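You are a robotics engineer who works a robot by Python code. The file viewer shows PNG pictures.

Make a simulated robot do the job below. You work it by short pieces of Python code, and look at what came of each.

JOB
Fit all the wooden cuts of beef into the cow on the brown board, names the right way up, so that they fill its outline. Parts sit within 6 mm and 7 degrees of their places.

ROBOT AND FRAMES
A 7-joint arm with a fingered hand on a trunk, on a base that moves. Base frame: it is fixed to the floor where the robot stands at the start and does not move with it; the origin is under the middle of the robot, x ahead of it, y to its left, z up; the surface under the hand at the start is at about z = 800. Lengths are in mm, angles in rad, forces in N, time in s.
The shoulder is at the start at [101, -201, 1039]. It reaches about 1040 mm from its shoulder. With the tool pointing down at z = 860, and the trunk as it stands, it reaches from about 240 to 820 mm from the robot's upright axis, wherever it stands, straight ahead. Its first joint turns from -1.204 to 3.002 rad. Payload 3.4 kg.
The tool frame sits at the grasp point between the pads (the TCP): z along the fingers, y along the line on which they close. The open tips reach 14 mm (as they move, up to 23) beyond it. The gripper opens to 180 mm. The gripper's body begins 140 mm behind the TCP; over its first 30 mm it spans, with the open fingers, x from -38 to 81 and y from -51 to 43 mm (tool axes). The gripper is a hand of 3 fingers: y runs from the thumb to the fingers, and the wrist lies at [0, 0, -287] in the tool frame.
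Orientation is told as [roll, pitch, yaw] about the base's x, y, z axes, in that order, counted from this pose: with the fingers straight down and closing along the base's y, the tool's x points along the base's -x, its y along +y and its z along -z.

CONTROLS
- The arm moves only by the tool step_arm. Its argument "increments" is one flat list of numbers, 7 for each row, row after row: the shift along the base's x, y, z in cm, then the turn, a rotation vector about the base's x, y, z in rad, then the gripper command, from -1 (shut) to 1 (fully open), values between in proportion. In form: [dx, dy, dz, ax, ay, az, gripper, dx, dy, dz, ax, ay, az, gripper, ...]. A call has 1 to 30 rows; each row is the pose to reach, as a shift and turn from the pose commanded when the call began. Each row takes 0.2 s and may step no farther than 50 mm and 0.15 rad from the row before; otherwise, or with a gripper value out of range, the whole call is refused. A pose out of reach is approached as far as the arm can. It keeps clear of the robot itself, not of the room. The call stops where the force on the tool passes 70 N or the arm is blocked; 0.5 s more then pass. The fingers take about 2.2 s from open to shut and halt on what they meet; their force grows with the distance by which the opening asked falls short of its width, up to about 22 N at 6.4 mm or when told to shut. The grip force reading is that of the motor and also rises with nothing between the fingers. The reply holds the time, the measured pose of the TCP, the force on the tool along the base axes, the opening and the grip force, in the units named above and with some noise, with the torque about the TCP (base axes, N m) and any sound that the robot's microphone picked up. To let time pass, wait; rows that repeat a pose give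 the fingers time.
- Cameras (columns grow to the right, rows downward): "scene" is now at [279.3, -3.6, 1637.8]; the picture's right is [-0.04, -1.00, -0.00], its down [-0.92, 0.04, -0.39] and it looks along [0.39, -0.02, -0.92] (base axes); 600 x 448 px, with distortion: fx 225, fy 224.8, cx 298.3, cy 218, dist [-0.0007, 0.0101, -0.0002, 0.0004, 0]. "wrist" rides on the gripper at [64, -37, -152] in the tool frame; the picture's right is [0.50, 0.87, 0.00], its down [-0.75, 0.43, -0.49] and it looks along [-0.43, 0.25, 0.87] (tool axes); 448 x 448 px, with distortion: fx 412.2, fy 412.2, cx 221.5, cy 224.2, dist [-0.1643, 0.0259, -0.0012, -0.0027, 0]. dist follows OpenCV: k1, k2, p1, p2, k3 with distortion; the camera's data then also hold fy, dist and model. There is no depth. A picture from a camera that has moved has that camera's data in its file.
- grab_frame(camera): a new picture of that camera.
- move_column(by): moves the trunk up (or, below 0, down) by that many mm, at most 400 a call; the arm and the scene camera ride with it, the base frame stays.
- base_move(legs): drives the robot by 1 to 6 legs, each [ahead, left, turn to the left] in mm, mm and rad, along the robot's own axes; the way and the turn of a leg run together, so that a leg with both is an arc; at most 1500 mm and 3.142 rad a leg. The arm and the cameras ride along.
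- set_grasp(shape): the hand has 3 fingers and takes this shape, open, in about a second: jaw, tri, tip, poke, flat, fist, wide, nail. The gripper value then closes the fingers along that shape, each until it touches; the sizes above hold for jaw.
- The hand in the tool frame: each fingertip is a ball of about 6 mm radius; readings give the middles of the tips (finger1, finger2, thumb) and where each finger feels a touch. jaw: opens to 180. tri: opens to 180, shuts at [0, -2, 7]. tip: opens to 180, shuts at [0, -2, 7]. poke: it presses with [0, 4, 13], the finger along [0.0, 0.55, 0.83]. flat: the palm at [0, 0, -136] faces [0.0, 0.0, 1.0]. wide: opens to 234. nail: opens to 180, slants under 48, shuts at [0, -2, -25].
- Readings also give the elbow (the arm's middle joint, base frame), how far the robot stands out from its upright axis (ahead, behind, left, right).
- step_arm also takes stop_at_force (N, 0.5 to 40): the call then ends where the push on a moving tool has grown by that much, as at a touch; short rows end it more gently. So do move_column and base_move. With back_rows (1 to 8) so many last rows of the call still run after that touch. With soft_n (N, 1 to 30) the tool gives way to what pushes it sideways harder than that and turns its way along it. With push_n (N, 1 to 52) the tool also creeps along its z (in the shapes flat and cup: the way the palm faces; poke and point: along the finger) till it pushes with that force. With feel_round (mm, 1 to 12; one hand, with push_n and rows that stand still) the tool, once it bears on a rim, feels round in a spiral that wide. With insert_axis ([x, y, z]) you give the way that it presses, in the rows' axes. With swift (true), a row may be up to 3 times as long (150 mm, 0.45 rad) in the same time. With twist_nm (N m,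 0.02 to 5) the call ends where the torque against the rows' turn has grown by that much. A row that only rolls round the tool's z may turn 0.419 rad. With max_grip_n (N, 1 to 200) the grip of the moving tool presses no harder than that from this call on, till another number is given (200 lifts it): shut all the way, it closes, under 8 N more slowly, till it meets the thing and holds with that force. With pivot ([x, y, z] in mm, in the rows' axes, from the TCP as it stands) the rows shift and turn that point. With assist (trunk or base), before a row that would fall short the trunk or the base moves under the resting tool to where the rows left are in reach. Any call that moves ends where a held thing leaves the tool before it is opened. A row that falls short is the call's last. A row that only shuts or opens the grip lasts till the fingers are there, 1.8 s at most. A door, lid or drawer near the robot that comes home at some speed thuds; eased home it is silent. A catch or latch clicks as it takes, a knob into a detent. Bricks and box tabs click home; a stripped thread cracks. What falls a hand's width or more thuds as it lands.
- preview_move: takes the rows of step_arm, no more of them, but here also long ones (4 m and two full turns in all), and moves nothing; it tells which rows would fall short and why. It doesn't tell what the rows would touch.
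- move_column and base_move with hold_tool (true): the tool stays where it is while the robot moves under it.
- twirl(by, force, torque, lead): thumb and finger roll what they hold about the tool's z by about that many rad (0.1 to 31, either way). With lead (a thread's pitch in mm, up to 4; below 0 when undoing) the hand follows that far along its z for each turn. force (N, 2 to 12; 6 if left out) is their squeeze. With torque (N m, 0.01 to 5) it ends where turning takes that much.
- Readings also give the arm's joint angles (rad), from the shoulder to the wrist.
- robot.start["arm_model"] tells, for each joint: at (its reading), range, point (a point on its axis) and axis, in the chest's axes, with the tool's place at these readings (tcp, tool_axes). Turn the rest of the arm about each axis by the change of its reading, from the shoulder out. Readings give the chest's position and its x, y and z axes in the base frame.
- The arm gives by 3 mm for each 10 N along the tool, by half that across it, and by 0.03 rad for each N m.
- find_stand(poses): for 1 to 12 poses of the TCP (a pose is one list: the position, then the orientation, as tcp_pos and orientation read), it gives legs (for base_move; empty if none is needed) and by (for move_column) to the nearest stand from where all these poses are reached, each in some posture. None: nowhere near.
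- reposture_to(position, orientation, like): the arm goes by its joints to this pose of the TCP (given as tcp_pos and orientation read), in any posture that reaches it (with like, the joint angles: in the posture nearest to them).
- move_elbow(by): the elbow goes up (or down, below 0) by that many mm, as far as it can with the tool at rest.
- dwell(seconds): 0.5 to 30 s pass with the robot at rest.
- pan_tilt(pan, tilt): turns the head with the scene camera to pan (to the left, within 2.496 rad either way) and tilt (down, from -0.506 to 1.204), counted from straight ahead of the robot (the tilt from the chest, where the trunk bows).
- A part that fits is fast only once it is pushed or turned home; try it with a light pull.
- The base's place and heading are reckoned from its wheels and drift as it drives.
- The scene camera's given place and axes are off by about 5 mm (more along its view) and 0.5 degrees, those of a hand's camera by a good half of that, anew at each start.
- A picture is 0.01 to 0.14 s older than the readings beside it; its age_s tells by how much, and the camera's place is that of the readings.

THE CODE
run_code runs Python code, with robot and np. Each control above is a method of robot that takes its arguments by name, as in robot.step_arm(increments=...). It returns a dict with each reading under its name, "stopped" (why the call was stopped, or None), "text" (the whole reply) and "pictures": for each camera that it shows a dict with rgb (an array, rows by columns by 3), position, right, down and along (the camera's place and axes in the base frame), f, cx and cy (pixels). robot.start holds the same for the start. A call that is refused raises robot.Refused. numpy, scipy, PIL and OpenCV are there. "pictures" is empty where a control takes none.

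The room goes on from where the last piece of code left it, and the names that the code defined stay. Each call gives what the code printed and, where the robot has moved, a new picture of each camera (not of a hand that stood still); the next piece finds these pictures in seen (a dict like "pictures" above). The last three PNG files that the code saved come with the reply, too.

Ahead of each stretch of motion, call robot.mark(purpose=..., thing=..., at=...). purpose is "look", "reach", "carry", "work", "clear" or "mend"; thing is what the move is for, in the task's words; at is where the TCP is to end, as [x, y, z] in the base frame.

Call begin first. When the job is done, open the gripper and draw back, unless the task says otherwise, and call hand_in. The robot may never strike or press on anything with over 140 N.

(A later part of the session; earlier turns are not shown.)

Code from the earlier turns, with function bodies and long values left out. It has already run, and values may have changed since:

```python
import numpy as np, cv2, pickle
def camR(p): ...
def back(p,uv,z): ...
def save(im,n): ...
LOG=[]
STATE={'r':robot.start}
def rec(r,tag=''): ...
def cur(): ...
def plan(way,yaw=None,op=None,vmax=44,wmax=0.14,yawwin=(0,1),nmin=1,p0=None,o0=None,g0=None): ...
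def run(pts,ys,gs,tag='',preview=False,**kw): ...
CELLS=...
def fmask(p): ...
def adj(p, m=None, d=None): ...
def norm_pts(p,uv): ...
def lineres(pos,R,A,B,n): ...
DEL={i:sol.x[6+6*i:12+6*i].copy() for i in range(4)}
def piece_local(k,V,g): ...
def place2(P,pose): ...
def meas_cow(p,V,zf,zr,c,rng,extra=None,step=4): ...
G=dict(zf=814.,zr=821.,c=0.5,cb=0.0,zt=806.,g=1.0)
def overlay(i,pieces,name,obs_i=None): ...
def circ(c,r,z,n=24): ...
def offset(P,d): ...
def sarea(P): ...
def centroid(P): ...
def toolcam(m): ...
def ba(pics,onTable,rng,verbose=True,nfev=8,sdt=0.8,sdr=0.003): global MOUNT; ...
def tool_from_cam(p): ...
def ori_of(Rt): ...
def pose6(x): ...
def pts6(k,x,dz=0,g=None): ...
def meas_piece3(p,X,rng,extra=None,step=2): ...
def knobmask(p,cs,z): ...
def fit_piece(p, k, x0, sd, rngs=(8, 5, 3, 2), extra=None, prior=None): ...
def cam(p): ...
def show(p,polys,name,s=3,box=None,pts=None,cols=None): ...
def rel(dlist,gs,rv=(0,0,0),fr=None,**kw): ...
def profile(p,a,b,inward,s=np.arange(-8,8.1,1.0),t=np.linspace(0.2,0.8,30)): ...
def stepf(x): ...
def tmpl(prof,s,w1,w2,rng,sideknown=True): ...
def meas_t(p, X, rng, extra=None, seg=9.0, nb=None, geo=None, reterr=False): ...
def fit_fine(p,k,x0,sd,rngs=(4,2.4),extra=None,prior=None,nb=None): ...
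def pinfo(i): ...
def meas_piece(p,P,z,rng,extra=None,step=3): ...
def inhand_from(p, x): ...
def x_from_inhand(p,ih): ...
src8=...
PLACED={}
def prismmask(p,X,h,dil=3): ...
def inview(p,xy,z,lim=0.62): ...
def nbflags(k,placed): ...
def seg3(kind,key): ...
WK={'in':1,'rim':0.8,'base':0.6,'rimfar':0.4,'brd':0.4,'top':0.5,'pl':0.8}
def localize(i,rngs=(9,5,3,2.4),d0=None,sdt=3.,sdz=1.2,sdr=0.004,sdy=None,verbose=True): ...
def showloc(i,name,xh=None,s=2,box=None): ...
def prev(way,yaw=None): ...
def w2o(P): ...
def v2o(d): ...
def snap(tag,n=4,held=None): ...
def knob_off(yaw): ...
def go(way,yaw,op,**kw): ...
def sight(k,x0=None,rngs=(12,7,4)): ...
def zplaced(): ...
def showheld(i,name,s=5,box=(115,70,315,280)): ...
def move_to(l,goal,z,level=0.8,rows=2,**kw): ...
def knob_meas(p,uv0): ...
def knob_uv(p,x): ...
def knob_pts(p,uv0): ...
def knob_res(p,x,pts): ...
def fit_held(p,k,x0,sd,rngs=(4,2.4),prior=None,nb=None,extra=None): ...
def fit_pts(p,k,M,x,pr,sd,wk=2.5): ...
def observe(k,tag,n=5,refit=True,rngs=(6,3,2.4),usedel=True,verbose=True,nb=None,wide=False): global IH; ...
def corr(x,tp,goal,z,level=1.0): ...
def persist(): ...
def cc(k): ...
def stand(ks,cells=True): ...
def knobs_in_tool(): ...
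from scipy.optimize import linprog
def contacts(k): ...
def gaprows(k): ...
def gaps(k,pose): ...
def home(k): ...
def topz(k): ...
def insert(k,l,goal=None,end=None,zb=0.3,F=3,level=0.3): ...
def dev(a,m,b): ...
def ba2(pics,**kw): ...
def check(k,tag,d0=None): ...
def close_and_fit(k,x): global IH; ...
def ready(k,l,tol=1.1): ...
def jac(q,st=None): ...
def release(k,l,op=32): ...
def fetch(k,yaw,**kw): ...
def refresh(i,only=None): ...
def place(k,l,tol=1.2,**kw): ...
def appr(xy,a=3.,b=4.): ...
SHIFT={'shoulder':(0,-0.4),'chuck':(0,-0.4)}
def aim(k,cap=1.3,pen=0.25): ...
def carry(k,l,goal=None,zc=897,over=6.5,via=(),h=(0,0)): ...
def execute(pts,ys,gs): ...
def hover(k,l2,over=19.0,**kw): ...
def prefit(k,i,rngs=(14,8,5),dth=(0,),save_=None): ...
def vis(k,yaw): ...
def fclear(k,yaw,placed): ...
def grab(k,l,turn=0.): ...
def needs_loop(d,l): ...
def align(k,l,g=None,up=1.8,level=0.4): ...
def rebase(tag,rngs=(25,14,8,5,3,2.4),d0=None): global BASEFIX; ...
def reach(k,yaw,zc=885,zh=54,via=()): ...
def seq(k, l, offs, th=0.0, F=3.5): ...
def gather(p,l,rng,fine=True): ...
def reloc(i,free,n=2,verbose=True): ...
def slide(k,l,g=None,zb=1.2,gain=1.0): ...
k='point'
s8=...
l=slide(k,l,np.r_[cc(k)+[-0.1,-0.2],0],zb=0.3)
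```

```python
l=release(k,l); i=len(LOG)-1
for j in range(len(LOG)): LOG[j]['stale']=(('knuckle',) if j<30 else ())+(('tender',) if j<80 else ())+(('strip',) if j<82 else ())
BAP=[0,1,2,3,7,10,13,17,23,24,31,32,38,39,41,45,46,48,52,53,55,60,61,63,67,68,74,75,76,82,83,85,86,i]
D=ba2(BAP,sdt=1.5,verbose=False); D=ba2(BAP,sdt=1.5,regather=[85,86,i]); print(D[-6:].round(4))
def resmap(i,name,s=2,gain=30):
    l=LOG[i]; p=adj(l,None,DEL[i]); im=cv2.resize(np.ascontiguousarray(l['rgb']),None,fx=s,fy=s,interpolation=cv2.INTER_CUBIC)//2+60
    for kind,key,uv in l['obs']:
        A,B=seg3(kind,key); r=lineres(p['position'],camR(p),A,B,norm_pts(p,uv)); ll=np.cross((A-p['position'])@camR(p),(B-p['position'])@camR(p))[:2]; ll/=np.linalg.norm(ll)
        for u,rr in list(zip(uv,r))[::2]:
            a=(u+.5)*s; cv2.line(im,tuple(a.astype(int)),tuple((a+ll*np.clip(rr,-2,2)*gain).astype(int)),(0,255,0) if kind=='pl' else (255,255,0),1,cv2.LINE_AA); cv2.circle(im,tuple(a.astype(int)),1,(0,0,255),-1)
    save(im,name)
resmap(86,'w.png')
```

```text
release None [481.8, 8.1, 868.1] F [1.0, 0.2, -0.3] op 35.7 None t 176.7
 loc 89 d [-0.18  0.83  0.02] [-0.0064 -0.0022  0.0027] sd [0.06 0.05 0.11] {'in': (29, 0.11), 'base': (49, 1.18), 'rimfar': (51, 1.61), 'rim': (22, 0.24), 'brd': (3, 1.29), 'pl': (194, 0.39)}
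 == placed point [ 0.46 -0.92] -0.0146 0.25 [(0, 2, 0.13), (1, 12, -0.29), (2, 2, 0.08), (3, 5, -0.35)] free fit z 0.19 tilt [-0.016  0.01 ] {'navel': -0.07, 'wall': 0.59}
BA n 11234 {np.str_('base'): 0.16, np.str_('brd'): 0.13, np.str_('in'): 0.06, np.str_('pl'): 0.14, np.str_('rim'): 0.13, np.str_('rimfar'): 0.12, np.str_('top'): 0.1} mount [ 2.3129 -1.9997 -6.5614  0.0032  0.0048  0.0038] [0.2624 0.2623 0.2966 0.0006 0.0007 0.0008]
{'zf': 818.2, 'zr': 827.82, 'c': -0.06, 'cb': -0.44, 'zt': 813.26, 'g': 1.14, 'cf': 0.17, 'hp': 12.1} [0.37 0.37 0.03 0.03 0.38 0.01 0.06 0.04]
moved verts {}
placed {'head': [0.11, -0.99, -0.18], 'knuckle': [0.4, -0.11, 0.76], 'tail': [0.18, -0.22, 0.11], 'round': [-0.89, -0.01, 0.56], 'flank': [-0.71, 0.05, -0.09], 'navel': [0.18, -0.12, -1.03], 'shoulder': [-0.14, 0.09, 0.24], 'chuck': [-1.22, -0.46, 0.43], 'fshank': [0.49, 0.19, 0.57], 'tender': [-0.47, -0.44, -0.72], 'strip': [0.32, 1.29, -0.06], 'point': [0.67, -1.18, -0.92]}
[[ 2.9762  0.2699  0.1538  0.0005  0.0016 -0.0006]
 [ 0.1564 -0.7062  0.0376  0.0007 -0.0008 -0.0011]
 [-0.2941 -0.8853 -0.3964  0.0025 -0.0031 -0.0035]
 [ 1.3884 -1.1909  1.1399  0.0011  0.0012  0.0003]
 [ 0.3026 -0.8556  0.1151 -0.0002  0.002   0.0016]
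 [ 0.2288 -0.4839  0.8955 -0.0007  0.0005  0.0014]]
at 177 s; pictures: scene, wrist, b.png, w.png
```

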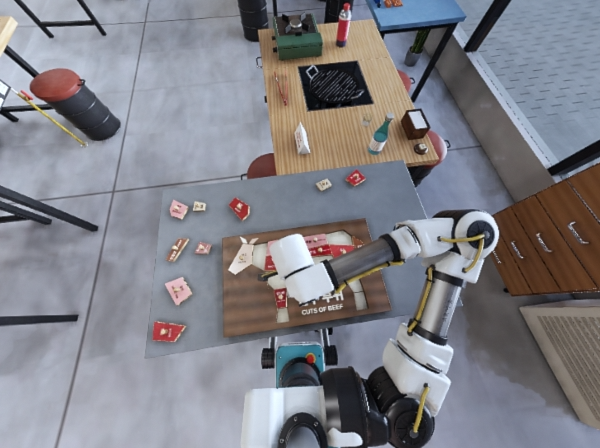

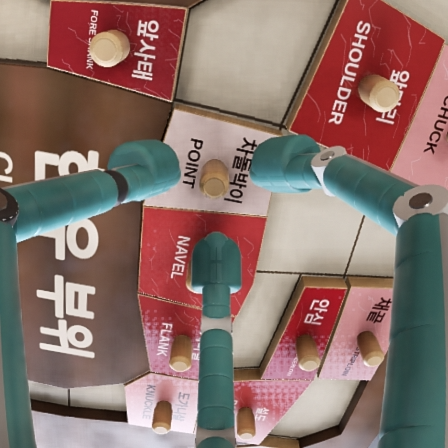

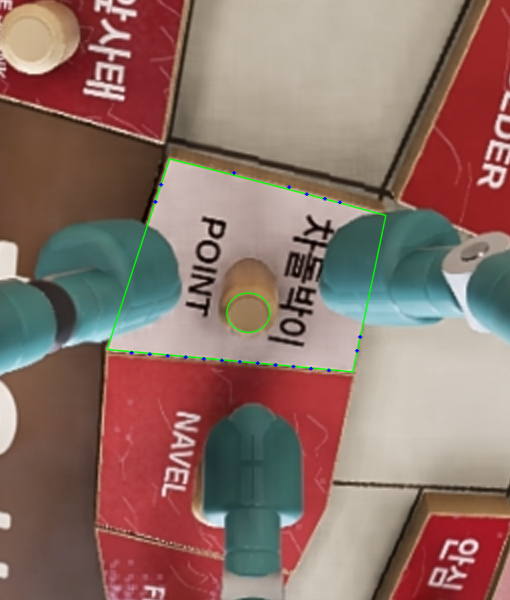

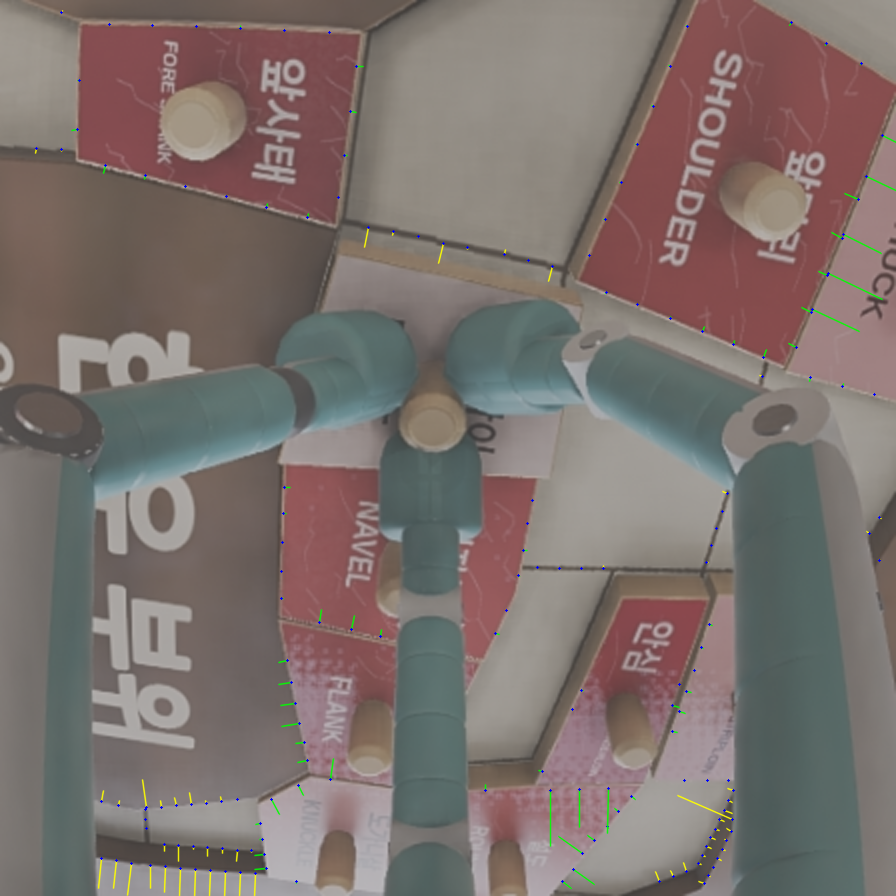

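```python
exec(s8.replace('dd/110','dd/170'))
for dx in (0,-2,-4,-6):
    SHIFT['ribeye']=(dx,0); A,b,who=gaprows('ribeye'); b=b-A@[dx,0,0]; so=linprog([0,0,-1],A_ub=np.c_[A[:,1:]*[1,1/30],np.ones(len(A))],b_ub=b,bounds=[(-3,3),(-.3,.3),(None,3)]); print(dx,so.x.round(2))
SHIFT['ribeye']=(-4.5,0); STATE['bias']=(0,-1)
k='ribeye'; reach(k,-1.75); l=sight(k); l2=grab(k,l); l=hover(k,l2)
```

```text
0 [0.46 0.13 0.25]
-2 [0.19 0.13 0.44]
-4 [-0.08  0.13  0.64]
-6 [-0.35  0.13  0.84]
 go 14 rows None [893.5, -269.3, 867.6] [-0.003, -0.003, -1.751] q [2.049, 0.471, -1.62, 0.965, 1.688, -1.707, 0.679] F [0.9, -0.2, 0.0] op 41.5 t 180.0
 sight 90 ribeye [ 892.441 -269.1    812.979   -0.      -0.001   -2.592] vs [ 893.17 -269.66   -2.59] 0.08 [(0, 4, 0.08), (1, 8, -0.04), (2, 7, 0.02), (3, 10, -0.06)]
 grab None [892.4, -269.1, 828.1] op 11.2 grip 5.7 F [0.2, 0.4, 0.0] [[8.5, 4.3, 7.0], [-11.5, 6.8, 7.0], [-0.3, -11.2, 7.2]] t 183.7
 gripped 91 knob in tool [-2.14  0.14 16.68] moved [ 0.391 -3.261  0.412 -0.005  0.007 -0.035] 0.07 0.1 [(0, 5, -0.01), (1, 11, -0.06), (2, 8, 0.15), (3, 5, -0.05)]
 aim [-4.5  -0.15] 0.0043 {'chuck': 0.69, 'strip': 0.69, 'wall': 4.94}
 go 25 rows None [595.3, 4.6, 882.0] [0.007, 0.003, 0.883] q [2.023, 0.482, -1.367, 2.115, 1.857, -1.73, -0.78] F [0.3, -0.4, -0.9] op 11.2 t 189.8
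 inhand change [-0.   -0.19  0.33] [ 0.014 -0.013  0.009] 0.04 0.1 [(1, 11, -0.02), (2, 7, 0.01), (3, 5, 0.0)] sd [0.0527 0.1021 0.2172 0.002 ]
 loc 92 d [ 0.14 -0.03 -0.46] [-0.001   0.0002  0.0002] sd [0.05 0.05 0.14] {'in': (10, 0.09), 'base': (15, 0.07), 'rimfar': (15, 0.08), 'brd': (59, 0.2), 'top': (29, 0.27), 'pl': (141, 0.34)}
 >> piece-cell [-5.37  4.57] bottom over floor 35.45 tilt [ 0.016 -0.013] th 0.0185 tool [0.007 0.003 0.885] in tool [-2.   0.  16.3]
 hover err [-1.55  1.59] offset [0.7 3.1]
at 190 s; pictures: scene, wrist, a.png, w.png
```

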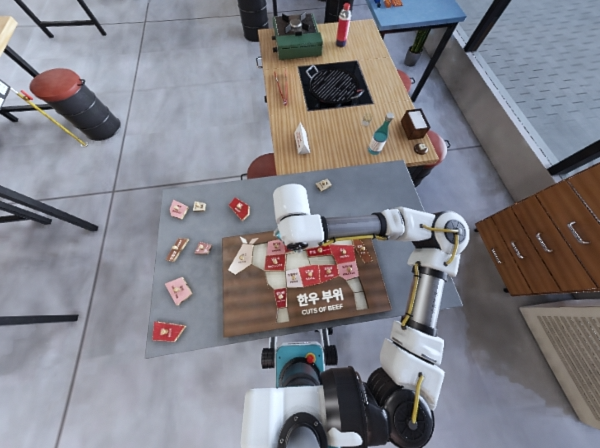

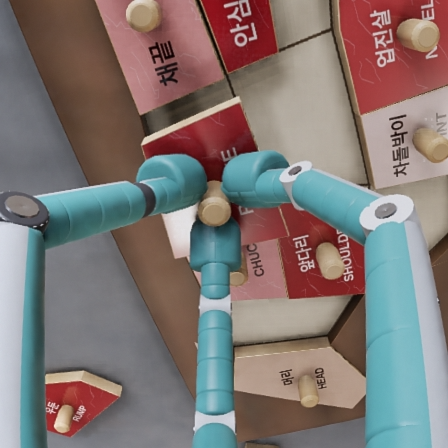

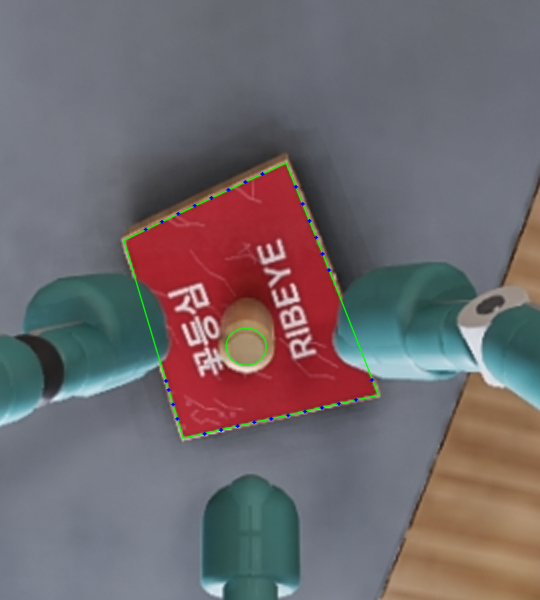

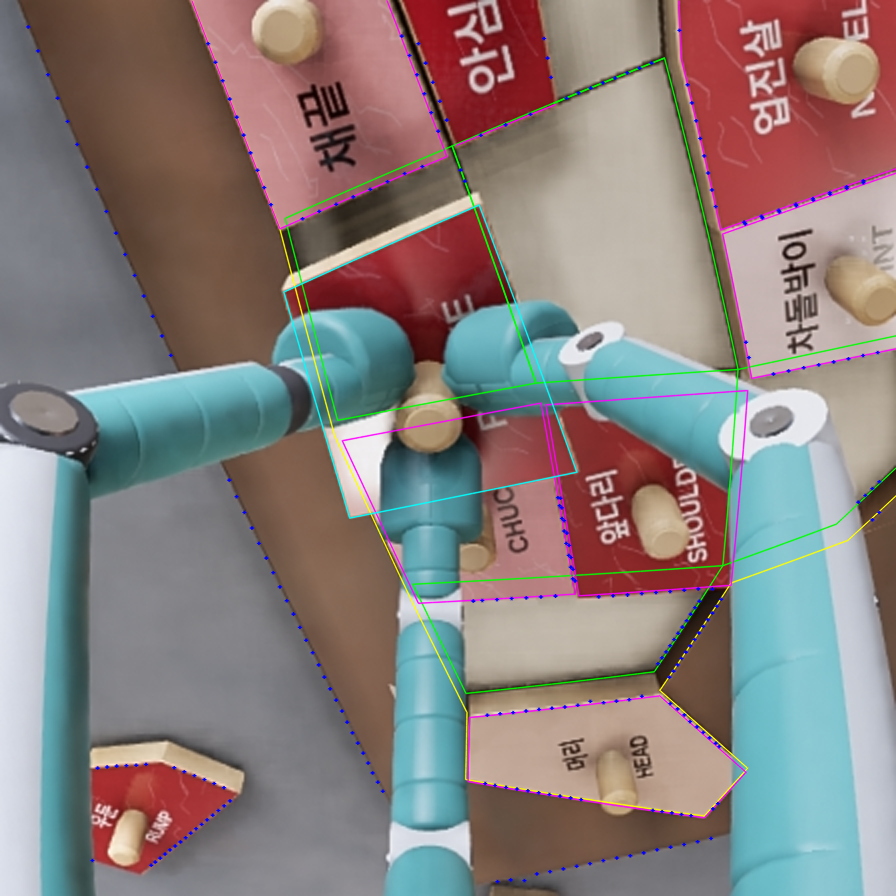

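```python
g=np.r_[cc(k)+[-8,-0.6],0.004]; print(gaps(k,g)); l=align(k,l,g)
if np.abs(l['x'][1]-g[1])>1.0: l=align(k,l,np.r_[l['x'][0],g[1],g[2]])
assert np.abs(l['x'][1]-g[1])<1.0
dx=l['x'][0]-cc(k)[0]; l=seq(k,l,[(dx,-0.6,l['x'][2]-zplaced()-1.2),(dx,-0.6,7),(dx,-0.6,1.5)],th=0.004,F=3)
```

```text
{'chuck': 1.0, 'strip': 1.06, 'wall': 8.45}
 align 2 [ -2.81  -5.34 -21.55] [-0.      0.     -0.0145] None F [0.2, 0.6, -0.7] t 190.8
 inhand change [ 0.   -0.04  0.1 ] [ 0.002 -0.001 -0.001] 0.07 0.1 [(1, 11, -0.0), (2, 7, -0.0), (3, 5, -0.05)] sd [0.0509 0.0916 0.1983 0.002 ]
 loc 93 d [2.25 0.68 1.16] [-0.0012  0.0007  0.0029] sd [0.03 0.06 0.11] {'in': (8, 0.09), 'base': (14, 0.1), 'rimfar': (10, 0.09), 'brd': (40, 0.84), 'top': (20, 0.59), 'pl': (139, 0.51)}
 >> piece-cell [-8.3  -1.23] bottom over floor 14.46 tilt [ 0.017 -0.013] th 0.0003 tool [0.008 0.003 0.868] in tool [-2.  -0.  16.2]
 gaps {'chuck': 1.51, 'strip': 0.61, 'wall': 8.85} off aim [-0.3  -0.63]
 seq [[-0.15, 0.42, -1.2], [-0.15, 0.42, -7.46], [-0.15, 0.42, -12.96]] [-0.      0.      0.0037]  F [-0.4, 0.8, -0.1] T [0.0, -0.02, 0.0] t 192.1
 inhand change [-0.    0.03 -0.03] [-0.003 -0.001 -0.003] 0.03 0.14 [(1, 9, -0.0), (2, 8, 0.0), (3, 5, 0.0)] sd [0.0517 0.0897 0.1932 0.0021]
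 loc 94 d [ 1.43 -0.61 -0.17] [-0.0002  0.0003  0.0037] sd [0.03 0.06 0.11] {'in': (8, 0.14), 'base': (10, 0.07), 'rimfar': (7, 0.15), 'brd': (37, 0.81), 'top': (11, 0.77), 'pl': (137, 0.47)}
 >> piece-cell [-6.98 -2.2 ] bottom over floor 1.42 tilt [ 0.006 -0.012] th 0.0059 tool [0.004 0.01  0.877] in tool [-2.   0.  16.3]
 refresh {'chuck': ([-1.19, -0.26, 1.52], [0.03, 0.2], 26), 'head': ([-0.16, -1.94, -0.02], [-0.27, -0.96], 30), 'navel': ([0.22, -0.08, -0.43], [0.05, 0.04], 14), 'shoulder': ([0.13, 0.69, 1.11], [0.27, 0.6], 25), 'strip': ([0.21, 1.16, 0.6], [-0.1, -0.12], 20)}
 gaps {'chuck': 2.62, 'strip': -0.56, 'wall': 7.39}
at 192 s; pictures: scene, wrist, w1.png
```

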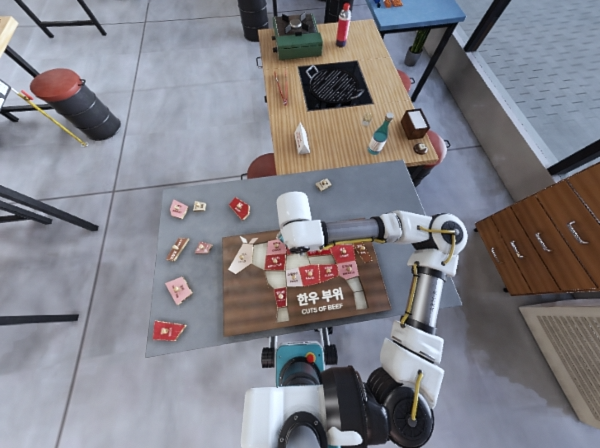

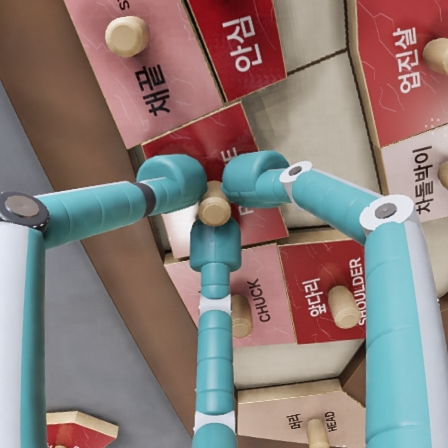

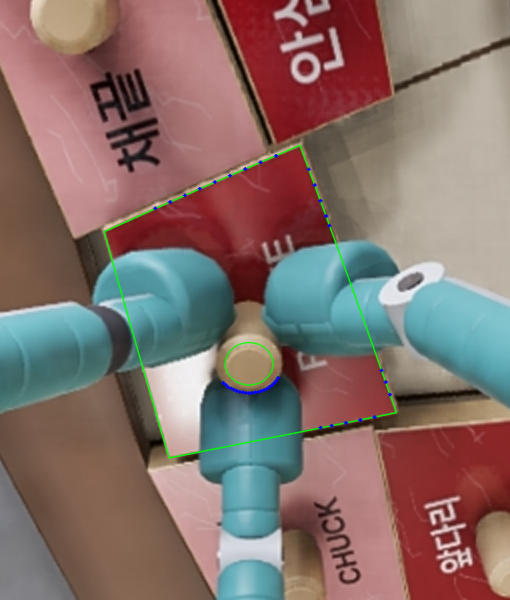

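```python
stt=pickle.load(open('state.pkl','rb')); PLACED.update({j:v.copy() for j,v in stt['PLACED'].items()})
i=len(LOG)-1; l=reloc(i,[],n=1); resmap(i,'w.png',s=3,gain=25)
```

```text
loc 94 d [ 1.43 -0.63 -0.2 ] [0.     0.0003 0.0037] sd [0.03 0.06 0.11] {'in': (8, 0.14), 'base': (10, 0.07), 'rimfar': (7, 0.16), 'brd': (37, 0.81), 'top': (11, 0.78), 'pl': (137, 0.48)}
  held [-6.98 -2.19] 0.0059 1.4 {'chuck': 2.6, 'strip': -0.77, 'wall': 7.39}
at 192 s; pictures: w.png
```

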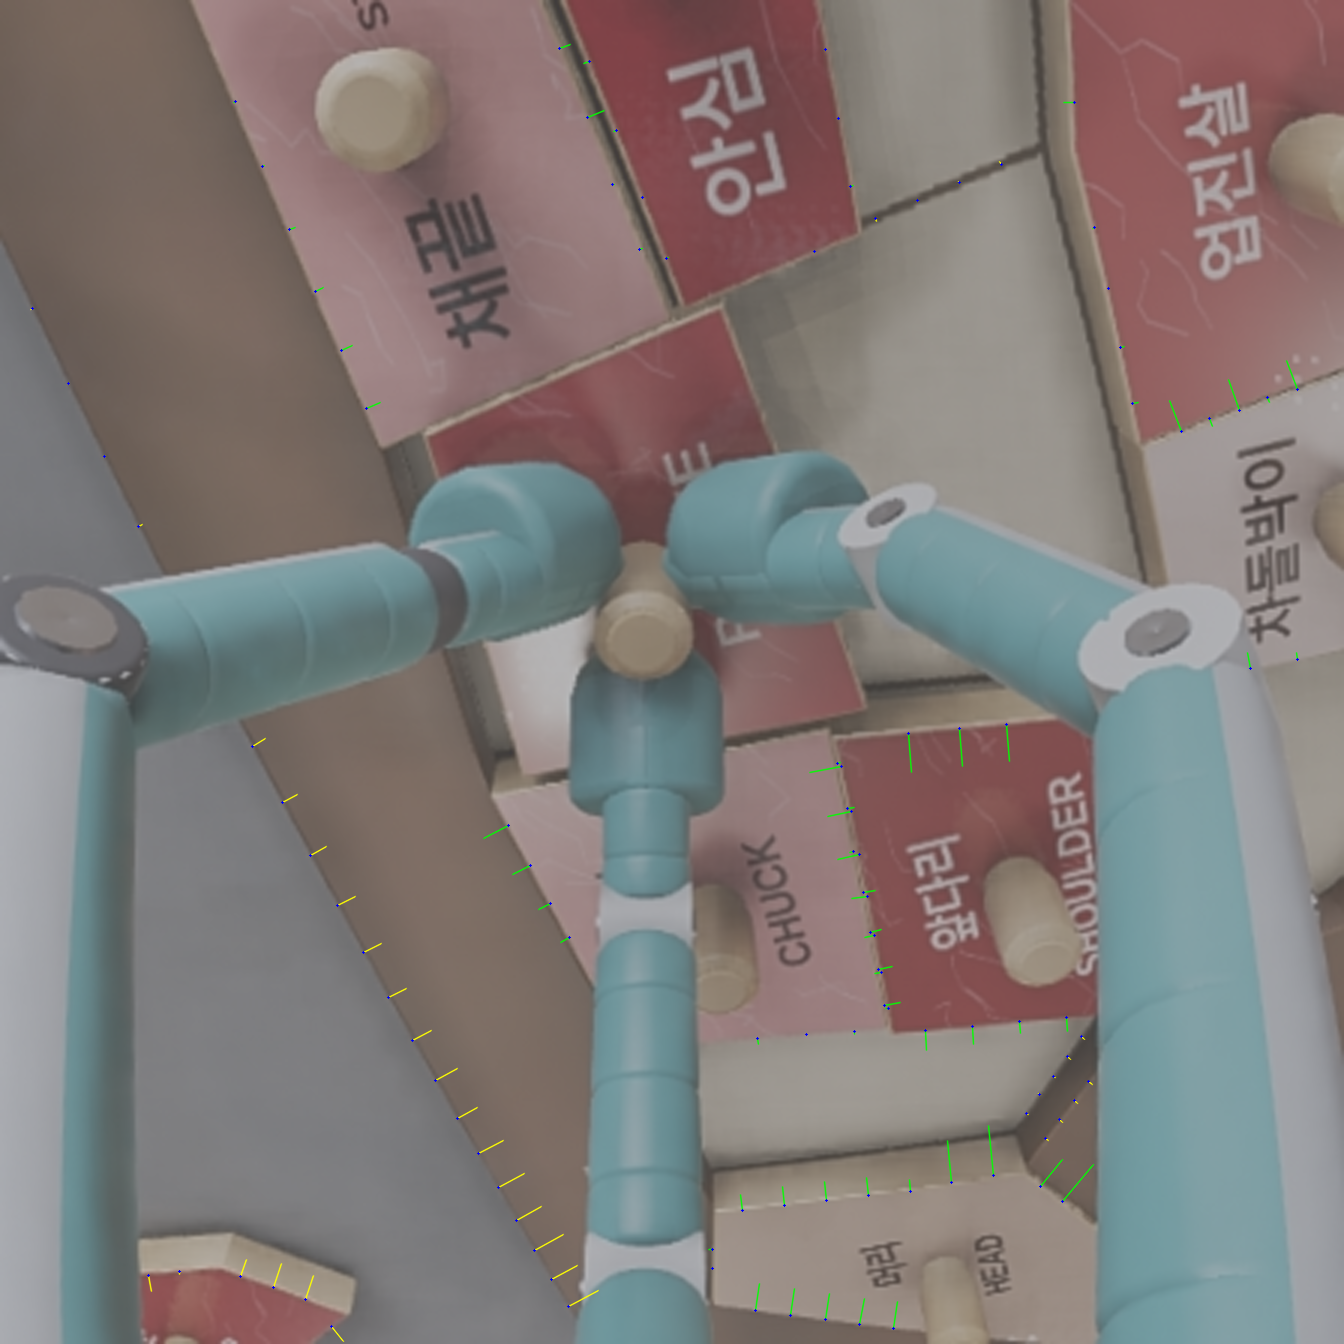

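```python
src15=r'''
PCOV={}
def loosen(ks,s):
    for j in ks:
        if j in PLACED: PCOV[j]=PCOV.get(j,np.diag([.3,.3,.006])**2)+np.diag([s,s,s/45])**2
def neigh(k): return {j for m,n,j in contacts(k) if j!='wall'}|{j for j in CELLS if j!=k and set(CELLS[j])&set(CELLS[k])}
def disturb(k):
    n1=neigh(k); n2=set().union(*[neigh(j) for j in n1 if j in PLACED])-n1-{k} if any(j in PLACED for j in n1) else set(); loosen(n1,0.7); loosen(n2,0.3)
def localize(i,rngs=(9,5,3,2.4),d0=None,sdt=3.,sdz=1.2,sdr=0.004,sdy=None,verbose=True,update=True):
    l=LOG[i]; fmask(l); d=np.zeros(6) if d0 is None else np.array(d0,float); pr=d.copy(); sd=np.r_[sdt,sdt,sdz,sdr,sdr,sdy or sdr]
    P0={j:PLACED[j].copy() for j in l['placed']}
    for j in P0: PCOV.setdefault(j,np.diag([.3,.3,.006])**2)
    for rng in rngs:
        p=adj(l,None,d); obs=gather(p,l,rng,fine=rng<=4.5); QN=sorted({o[1][0] for o in obs if o[0]=='pl'}) if rng<=4.5 else []
        S=[seg3(k,key) for k,key,uv in obs]; rep=[len(o[2]) for o in obs]; A=np.repeat([s[0] for s in S],rep,0); B=np.repeat([s[1] for s in S],rep,0)
        own=np.repeat([QN.index(o[1][0]) if o[0]=='pl' and o[1][0] in QN else len(QN) for o in obs],rep); Q=np.array([PLACED[j] for j in QN]+[np.zeros(3)])
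        UV=np.concatenate([o[2] for o in obs]); n=norm_pts(p,UV); w=np.repeat([4*WK[o[0]]/np.sqrt(max(1,len(o[2])/4)) for o in obs],rep)
        dd=np.linalg.norm(back(p,UV,G['zr'])[:,:2]-tool_from_cam(p)[0][:2],axis=1); w=w/np.sqrt(1+(dd/220)**4); s2=0.2 if rng<=3 else (rng/4.5)**2
        def mv(X,E): r=X[:,:2]-Q[own,:2]; e=E[own]; return X+np.c_[e[:,0]-e[:,2]*r[:,1],e[:,1]+e[:,2]*r[:,0],np.zeros(len(X))]
        def raw(y): q=adj(l,None,y[:6]); E=np.r_[y[6:].reshape(-1,3),np.zeros((1,3))]; return lineres(q['position'],camR(q),mv(A,E),mv(B,E),n)
        y=np.r_[d,np.zeros(3*len(QN))]; ypr=np.concatenate([pr]+[P0[j]-PLACED[j] for j in QN]); from scipy.linalg import block_diag
        Lp=block_diag(np.diag(1/sd),*[np.linalg.cholesky(np.linalg.inv(PCOV[j])).T for j in QN]); h=np.r_[[1e-3]*3+[1e-6]*3,np.tile([1e-3,1e-3,1e-5],len(QN))]
        r=raw(y); J=np.stack([(raw(y+np.eye(len(y))[j]*h[j])-r)/h[j] for j in range(len(y))],1)
        for it in range(10):
            r=raw(y); ww=w/np.sqrt(1+r*r/(s2*(6 if it<3 else 1))); Aa=np.r_[J*ww[:,None],Lp]; y=y-np.linalg.lstsq(Aa,np.r_[r*ww,Lp@(y-ypr)],rcond=None)[0]
        d=y[:6].copy(); r=raw(y)
        for a,j in enumerate(QN): PLACED[j]=PLACED[j]+y[6+3*a:9+3*a]
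    DEL[i]=d; l['obs']=obs; p=adj(l,None,d); j=0; st={}
    for o in obs: st.setdefault(o[0],[]).append(r[j:j+len(o[2])]); j+=len(o[2])
    cov=np.linalg.inv(Aa.T@Aa); tp,_=tool_from_cam(p); v=tp-[0,0,30]-p['position']; Jt=np.c_[np.eye(3),-np.array([[0,-v[2],v[1]],[v[2],0,-v[0]],[-v[1],v[0],0]])]
    l['sdtcp']=np.sqrt(np.diag(Jt@cov[:6,:6]@Jt.T)); l['med']=float(np.median(np.abs(r)))
    if update:
        for a,j in enumerate(QN):
            C=cov[6+3*a:9+3*a,6+3*a:9+3*a]; Sx=np.diag([1,1,45.]); e,U=np.linalg.eigh(Sx@C@Sx); Si=np.linalg.inv(Sx); PCOV[j]=Si@U@np.diag(np.maximum(e,0.13**2))@U.T@Si
    ch={j:(PLACED[j]-P0[j])[:2].round(1).tolist() for j in P0 if np.linalg.norm((PLACED[j]-P0[j])[:2])>0.25}
    if not update: PLACED.update(P0)
    if verbose: print(' loc',i,'d',d[:3].round(1),(d[3:]*1000).round(0),'sd',l['sdtcp'].round(2),{k:(len(np.concatenate(x)),round(float(np.median(np.abs(np.concatenate(x)))),2)) for k,x in st.items()},ch)
    return p
def refresh(i,only=None): pass
def state(): print({k:np.r_[PLACED[k][:2]-cc(k),PLACED[k][2]*100].round(1).tolist() for k in PLACED})
def redo(i,rngs=(5,4,2.4)):
    l=LOG[i]; l['free']=(); p=localize(i,rngs=rngs,d0=np.r_[DEL[i][:3],0,0,0])
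    if l.get('held'):
        k=l['held'][0]; l['x']=x_from_inhand(p,l['held'][1]); l['tp'],l['Rt']=tool_from_cam(p); print('  held',(l['x'][:2]-cc(k)).round(2),round(l['x'][5],4),round(l['x'][2]-zplaced(),2),gaps(k,np.r_[l['x'][:2],l['x'][5]]))
    return l
'''
exec(src15)
loosen(PLACED,0.2); disturb('point')
for j in (89,92,93): redo(j)
disturb('ribeye'); l=redo(94); state()
```

```text
loc 89 d [ 0.2 -0.7  1.4] [1. 1. 1.] sd [0.13 0.06 0.14] {'in': (37, 0.04), 'base': (49, 0.24), 'rimfar': (51, 0.34), 'rim': (22, 0.33), 'brd': (2, 0.12), 'pl': (234, 0.09)} {'chuck': [0.8, 0.6], 'flank': [-0.3, -0.1], 'shoulder': [0.8, 1.0]}
 loc 92 d [ 0.3 -0.4 -0.6] [ 0.  1. -2.] sd [0.06 0.07 0.17] {'in': (10, 0.09), 'base': (15, 0.18), 'rimfar': (14, 0.23), 'brd': (60, 0.2), 'top': (29, 0.14), 'pl': (143, 0.11)} {'chuck': [-0.3, -0.2]}
  held [-5.21  4.46] 0.0166 35.4 {'chuck': -3.8, 'strip': 5.12, 'wall': 5.28}
 loc 93 d [ 2.3 -0.   0.9] [ 2.  1. -0.] sd [0.06 0.07 0.15] {'in': (8, 0.09), 'base': (13, 0.18), 'rimfar': (10, 0.15), 'brd': (40, 0.14), 'top': (21, 0.06), 'pl': (145, 0.11)} {}
  held [-8.04 -1.4 ] -0.0029 14.44 {'chuck': 1.87, 'strip': 0.38, 'wall': 8.51}
 loc 94 d [ 1.6 -1.3 -0.6] [4. 1. 1.] sd [0.1  0.09 0.18] {'in': (8, 0.07), 'base': (10, 0.08), 'rimfar': (6, 0.06), 'brd': (37, 0.2), 'top': (11, 0.19), 'pl': (145, 0.09)} {'head': [0.2, -0.2], 'strip': [-0.0, -0.3]}
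  held [-6.79 -2.25] 0.0031 1.23 {'chuck': 2.8, 'strip': -0.36, 'wall': 7.28}
{'head': [0.2, -1.2, -0.1], 'knuckle': [0.4, -0.0, 0.7], 'tail': [0.2, -0.2, 0.1], 'round': [-0.9, -0.2, 0.7], 'flank': [-1.0, -0.0, -0.6], 'navel': [0.4, 0.1, -0.8], 'shoulder': [0.5, 1.0, 0.9], 'chuck': [-0.9, -0.0, 1.6], 'fshank': [0.3, 0.2, 0.8], 'tender': [-0.4, -0.4, -0.6], 'strip': [0.1, 0.9, 0.4], 'point': [0.5, -1.3, -0.2]}
at 192 s; pictures: none, as the robot has not moved
```

```python
import inspect
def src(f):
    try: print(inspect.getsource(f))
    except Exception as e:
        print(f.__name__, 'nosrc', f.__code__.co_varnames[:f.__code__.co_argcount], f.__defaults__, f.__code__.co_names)
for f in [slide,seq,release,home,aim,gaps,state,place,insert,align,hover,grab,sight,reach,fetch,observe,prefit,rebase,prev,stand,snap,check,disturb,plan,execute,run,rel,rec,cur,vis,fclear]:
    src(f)
print(k, SHIFT, STATE, len(LOG))
print(state())
```

```text
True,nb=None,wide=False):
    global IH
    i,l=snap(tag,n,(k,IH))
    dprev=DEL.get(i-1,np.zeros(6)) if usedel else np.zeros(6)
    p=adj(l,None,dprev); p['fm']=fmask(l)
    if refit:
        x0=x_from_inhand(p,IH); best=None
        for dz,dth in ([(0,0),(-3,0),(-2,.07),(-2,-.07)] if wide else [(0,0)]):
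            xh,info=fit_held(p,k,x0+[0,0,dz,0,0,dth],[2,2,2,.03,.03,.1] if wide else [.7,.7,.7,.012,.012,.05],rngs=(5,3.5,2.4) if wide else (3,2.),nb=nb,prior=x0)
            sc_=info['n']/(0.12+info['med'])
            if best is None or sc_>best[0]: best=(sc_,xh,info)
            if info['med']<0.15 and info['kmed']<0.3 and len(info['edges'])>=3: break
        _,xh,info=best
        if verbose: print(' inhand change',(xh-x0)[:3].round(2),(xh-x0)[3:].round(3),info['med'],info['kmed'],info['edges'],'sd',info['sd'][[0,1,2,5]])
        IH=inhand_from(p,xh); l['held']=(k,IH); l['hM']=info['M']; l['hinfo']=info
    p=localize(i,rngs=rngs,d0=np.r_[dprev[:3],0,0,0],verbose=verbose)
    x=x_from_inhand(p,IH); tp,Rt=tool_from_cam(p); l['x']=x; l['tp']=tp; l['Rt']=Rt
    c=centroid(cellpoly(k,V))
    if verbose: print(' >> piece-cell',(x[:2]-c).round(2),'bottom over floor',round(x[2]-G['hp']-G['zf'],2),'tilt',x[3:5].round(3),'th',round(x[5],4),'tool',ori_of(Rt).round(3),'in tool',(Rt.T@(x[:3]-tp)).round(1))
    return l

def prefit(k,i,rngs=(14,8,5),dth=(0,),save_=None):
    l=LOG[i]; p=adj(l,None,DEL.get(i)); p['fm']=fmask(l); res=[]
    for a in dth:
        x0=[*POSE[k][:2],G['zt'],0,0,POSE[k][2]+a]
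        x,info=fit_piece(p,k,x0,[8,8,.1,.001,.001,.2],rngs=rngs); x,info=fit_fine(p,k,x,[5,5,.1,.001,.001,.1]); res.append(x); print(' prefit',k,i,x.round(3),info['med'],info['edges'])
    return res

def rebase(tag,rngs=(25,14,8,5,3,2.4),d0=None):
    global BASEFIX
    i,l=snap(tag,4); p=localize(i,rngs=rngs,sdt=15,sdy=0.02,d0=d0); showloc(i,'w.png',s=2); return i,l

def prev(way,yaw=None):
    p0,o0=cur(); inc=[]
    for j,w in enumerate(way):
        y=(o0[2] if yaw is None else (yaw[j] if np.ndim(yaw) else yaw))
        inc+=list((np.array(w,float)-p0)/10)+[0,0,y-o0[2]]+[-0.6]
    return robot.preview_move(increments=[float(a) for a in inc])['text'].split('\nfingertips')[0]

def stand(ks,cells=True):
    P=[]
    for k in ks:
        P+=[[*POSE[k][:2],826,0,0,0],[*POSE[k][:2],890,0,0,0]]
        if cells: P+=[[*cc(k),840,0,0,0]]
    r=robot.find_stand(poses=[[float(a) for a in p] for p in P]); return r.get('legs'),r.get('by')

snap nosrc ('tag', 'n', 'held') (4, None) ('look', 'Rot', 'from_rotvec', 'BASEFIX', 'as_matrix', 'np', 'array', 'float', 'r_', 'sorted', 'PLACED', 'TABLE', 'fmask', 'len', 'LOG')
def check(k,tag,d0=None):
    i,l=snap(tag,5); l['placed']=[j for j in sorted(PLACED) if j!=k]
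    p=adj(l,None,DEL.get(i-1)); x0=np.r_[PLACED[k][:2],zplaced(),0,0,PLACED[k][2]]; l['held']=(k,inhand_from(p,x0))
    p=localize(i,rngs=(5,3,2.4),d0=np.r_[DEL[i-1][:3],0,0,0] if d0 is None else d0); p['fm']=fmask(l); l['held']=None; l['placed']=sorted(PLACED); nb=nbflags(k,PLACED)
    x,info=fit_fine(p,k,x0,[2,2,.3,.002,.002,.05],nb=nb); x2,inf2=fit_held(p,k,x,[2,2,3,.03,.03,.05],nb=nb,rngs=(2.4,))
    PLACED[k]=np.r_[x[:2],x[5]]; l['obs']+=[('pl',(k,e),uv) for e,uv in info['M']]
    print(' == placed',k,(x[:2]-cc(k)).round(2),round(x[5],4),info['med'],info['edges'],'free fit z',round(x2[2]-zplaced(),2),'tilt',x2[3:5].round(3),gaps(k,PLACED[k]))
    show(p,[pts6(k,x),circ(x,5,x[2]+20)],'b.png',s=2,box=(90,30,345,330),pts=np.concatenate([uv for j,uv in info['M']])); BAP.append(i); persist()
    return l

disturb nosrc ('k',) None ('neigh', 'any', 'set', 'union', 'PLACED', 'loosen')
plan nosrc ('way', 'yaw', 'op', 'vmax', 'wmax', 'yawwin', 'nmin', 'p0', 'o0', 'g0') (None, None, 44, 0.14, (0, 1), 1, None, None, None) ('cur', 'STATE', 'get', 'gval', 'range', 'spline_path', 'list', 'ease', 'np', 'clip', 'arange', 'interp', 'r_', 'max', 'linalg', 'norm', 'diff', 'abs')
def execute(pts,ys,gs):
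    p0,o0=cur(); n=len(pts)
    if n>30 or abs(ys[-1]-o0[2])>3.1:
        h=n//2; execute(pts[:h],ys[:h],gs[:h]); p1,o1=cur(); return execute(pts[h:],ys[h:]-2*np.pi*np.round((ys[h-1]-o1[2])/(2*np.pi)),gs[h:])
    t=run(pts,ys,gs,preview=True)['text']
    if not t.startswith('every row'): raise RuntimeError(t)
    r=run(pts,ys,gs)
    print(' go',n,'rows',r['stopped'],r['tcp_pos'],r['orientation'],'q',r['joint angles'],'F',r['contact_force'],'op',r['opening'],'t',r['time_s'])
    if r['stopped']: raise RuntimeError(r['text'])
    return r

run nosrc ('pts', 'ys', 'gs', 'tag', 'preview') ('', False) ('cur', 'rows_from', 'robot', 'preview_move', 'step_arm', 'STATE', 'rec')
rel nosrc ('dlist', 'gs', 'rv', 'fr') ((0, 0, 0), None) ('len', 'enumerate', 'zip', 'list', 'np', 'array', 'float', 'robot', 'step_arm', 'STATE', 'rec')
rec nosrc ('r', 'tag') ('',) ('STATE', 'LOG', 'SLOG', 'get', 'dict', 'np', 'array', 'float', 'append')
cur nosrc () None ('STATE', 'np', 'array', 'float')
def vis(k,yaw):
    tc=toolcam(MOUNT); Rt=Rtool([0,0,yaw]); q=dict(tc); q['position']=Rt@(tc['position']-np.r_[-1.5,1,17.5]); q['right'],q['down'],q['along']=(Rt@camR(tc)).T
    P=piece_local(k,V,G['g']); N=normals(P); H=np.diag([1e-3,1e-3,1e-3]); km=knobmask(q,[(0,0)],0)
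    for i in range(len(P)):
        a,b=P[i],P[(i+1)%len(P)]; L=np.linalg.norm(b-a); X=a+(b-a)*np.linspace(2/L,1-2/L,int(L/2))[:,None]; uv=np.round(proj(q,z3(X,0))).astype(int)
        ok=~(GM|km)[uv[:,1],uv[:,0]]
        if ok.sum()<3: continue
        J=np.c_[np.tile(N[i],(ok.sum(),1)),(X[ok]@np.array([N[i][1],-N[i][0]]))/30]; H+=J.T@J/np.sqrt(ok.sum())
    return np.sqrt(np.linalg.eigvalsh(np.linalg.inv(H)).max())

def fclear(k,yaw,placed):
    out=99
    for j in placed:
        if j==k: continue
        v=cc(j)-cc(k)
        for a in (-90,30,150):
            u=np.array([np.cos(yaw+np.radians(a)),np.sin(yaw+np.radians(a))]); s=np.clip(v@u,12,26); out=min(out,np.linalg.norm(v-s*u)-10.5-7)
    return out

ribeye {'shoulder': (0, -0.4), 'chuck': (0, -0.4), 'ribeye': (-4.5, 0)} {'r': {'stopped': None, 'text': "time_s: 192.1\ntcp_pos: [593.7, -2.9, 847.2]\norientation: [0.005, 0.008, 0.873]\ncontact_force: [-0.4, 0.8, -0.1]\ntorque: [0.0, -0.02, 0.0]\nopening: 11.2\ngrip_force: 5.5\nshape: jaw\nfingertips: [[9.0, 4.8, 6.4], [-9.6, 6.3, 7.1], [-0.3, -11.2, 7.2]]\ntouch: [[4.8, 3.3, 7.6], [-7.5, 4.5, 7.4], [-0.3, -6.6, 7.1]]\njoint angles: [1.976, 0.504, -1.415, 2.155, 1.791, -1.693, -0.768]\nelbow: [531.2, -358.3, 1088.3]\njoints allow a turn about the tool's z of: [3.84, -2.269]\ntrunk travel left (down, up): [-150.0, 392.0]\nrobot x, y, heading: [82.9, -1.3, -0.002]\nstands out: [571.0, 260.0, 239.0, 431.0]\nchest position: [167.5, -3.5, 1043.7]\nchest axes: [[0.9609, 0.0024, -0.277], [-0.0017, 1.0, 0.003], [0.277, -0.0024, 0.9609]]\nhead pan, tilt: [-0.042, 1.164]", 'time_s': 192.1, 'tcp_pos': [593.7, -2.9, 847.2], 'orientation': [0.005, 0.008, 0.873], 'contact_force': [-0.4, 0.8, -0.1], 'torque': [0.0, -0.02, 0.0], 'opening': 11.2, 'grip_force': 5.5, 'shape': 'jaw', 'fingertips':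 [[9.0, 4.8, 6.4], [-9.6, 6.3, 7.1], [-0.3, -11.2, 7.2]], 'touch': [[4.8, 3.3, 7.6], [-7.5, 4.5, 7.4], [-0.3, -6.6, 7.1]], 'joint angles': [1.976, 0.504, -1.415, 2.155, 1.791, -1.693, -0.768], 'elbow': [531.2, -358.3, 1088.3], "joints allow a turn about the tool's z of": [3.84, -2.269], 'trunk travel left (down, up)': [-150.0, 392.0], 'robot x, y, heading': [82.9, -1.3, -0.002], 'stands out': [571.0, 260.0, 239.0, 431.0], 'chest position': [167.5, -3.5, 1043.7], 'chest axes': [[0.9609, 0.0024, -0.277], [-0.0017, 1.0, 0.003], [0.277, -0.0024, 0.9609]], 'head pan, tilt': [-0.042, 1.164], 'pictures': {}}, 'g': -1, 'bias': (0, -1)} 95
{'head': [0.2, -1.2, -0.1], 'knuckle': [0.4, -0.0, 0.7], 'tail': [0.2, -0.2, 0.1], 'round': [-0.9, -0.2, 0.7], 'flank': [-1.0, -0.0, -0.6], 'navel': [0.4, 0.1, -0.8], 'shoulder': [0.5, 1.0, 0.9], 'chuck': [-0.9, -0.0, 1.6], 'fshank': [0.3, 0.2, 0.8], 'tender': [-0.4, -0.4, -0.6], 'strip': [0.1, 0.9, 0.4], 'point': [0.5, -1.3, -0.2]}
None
at 192 s; pictures: none, as the robot has not moved
```

```python
SHIFT.pop('ribeye',None)
k='ribeye'; print(l is LOG[94], l['x'], cc(k))
g=aim(k); print((g[:2]-cc(k)).round(2),g[2],gaps(k,g)); print(gaps(k,np.r_[cc(k)+[0,0.3],0])); print(gaps(k,np.r_[l['x'][:2],l['x'][5]]))
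showheld(94,'w1.png',s=2,box=(90,30,345,330))
```

```text
True [595.71344705  -2.04583352 831.52316149   0.0100415   -0.01091519   0.00314905] [602.50680569   0.20448949]
[-0.1   0.26] 0.003600858972837338 {'chuck': 0.56, 'strip': 0.56, 'wall': 0.56}
{'chuck': 0.41, 'strip': 0.5, 'wall': 0.55}
{'chuck': 2.8, 'strip': -0.36, 'wall': 7.28}
at 192 s; pictures: w1.png
```

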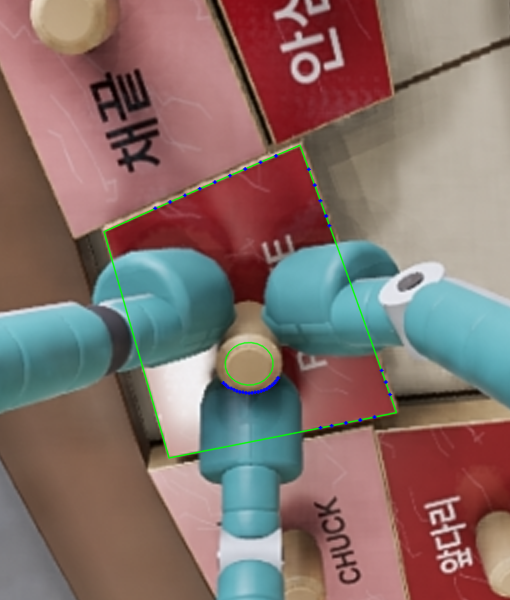

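```python
robot.mark(purpose='carry',thing='rib eye cut',at=[600.5,-0.6,847.0])
l=slide(k,l,np.r_[cc(k)+[0.1,0.3],0.003],zb=1.0); disturb(k); showheld(len(LOG)-1,'w1.png',s=2,box=(90,30,345,330))
```

```text
slide [ 6.76  2.43 -0.23] [-0.      0.     -0.0001] None F [0.5, -1.0, -0.5] t 192.6
 inhand change [-0.05  0.   -0.06] [-0.001  0.003  0.   ] 0.08 0.17 [(1, 9, 0.0), (2, 8, 0.01), (3, 5, 0.06)] sd [0.054  0.0906 0.1933 0.0022]
 loc 95 d [ 1.2 -0.2  0.5] [ 1.  1. -0.] sd [0.06 0.07 0.14] {'in': (8, 0.1), 'base': (12, 0.16), 'rimfar': (3, 0.17), 'brd': (36, 0.17), 'top': (14, 0.1), 'pl': (138, 0.09)} {}
 >> piece-cell [-0.85  0.65] bottom over floor 0.72 tilt [ 0.009 -0.007] th 0.0023 tool [0.008 0.009 0.873] in tool [-2.   0.1 16.3]
 gaps {'chuck': 0.13, 'strip': 1.24, 'wall': 1.33} off home [-0.95  0.35]
at 193 s; pictures: scene, wrist, w1.png
```

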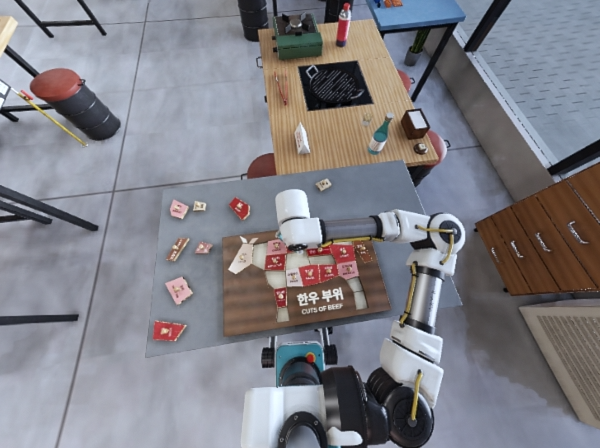

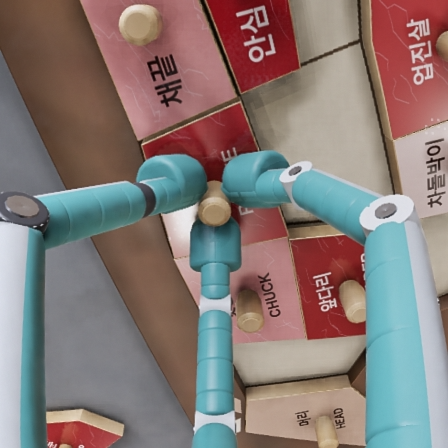

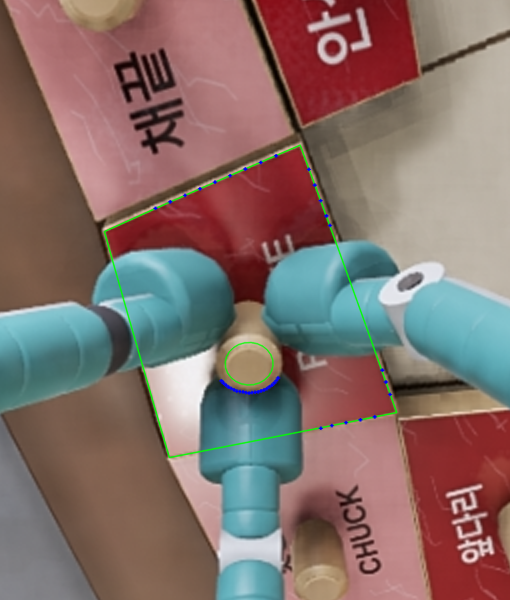

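```python
l=slide(k,l,np.r_[cc(k)+[0.7,0.3],0.003],zb=0.7); disturb(k); print(state())
```

```text
slide [ 1.46 -0.46 -0.02] [-0.      0.      0.0007] None F [-0.2, 0.2, 0.0] t 193.1
 inhand change [-0.08  0.04  0.33] [ 0.014  0.005 -0.001] 0.05 0.13 [(1, 9, -0.02), (2, 8, -0.02), (3, 5, -0.05)] sd [0.0521 0.0893 0.1942 0.0021]
 loc 96 d [ 1.8 -0.4 -1.5] [ 1.  1. -0.] sd [0.09 0.08 0.17] {'in': (8, 0.07), 'base': (13, 0.16), 'rimfar': (2, 0.2), 'brd': (37, 0.13), 'top': (14, 0.06), 'pl': (134, 0.07)} {'strip': [0.1, -0.3]}
 >> piece-cell [ 0.34 -0.16] bottom over floor 1.17 tilt [ 0.022 -0.004] th 0.002 tool [0.007 0.008 0.873] in tool [-1.9  0.1 16. ]
 gaps {'chuck': 1.03, 'strip': 0.53, 'wall': 0.16} off home [-0.36 -0.46]
{'head': [0.1, -1.2, -0.2], 'knuckle': [0.4, -0.0, 0.7], 'tail': [0.2, -0.2, 0.1], 'round': [-0.9, -0.2, 0.7], 'flank': [-1.0, -0.0, -0.6], 'navel': [0.4, 0.1, -0.6], 'shoulder': [0.6, 1.0, 0.8], 'chuck': [-0.8, 0.1, 1.7], 'fshank': [0.3, 0.2, 0.8], 'tender': [-0.4, -0.4, -0.7], 'strip': [0.3, 0.4, 0.2], 'point': [0.6, -1.3, -0.0]}
None
at 193 s; pictures: scene, wrist
```

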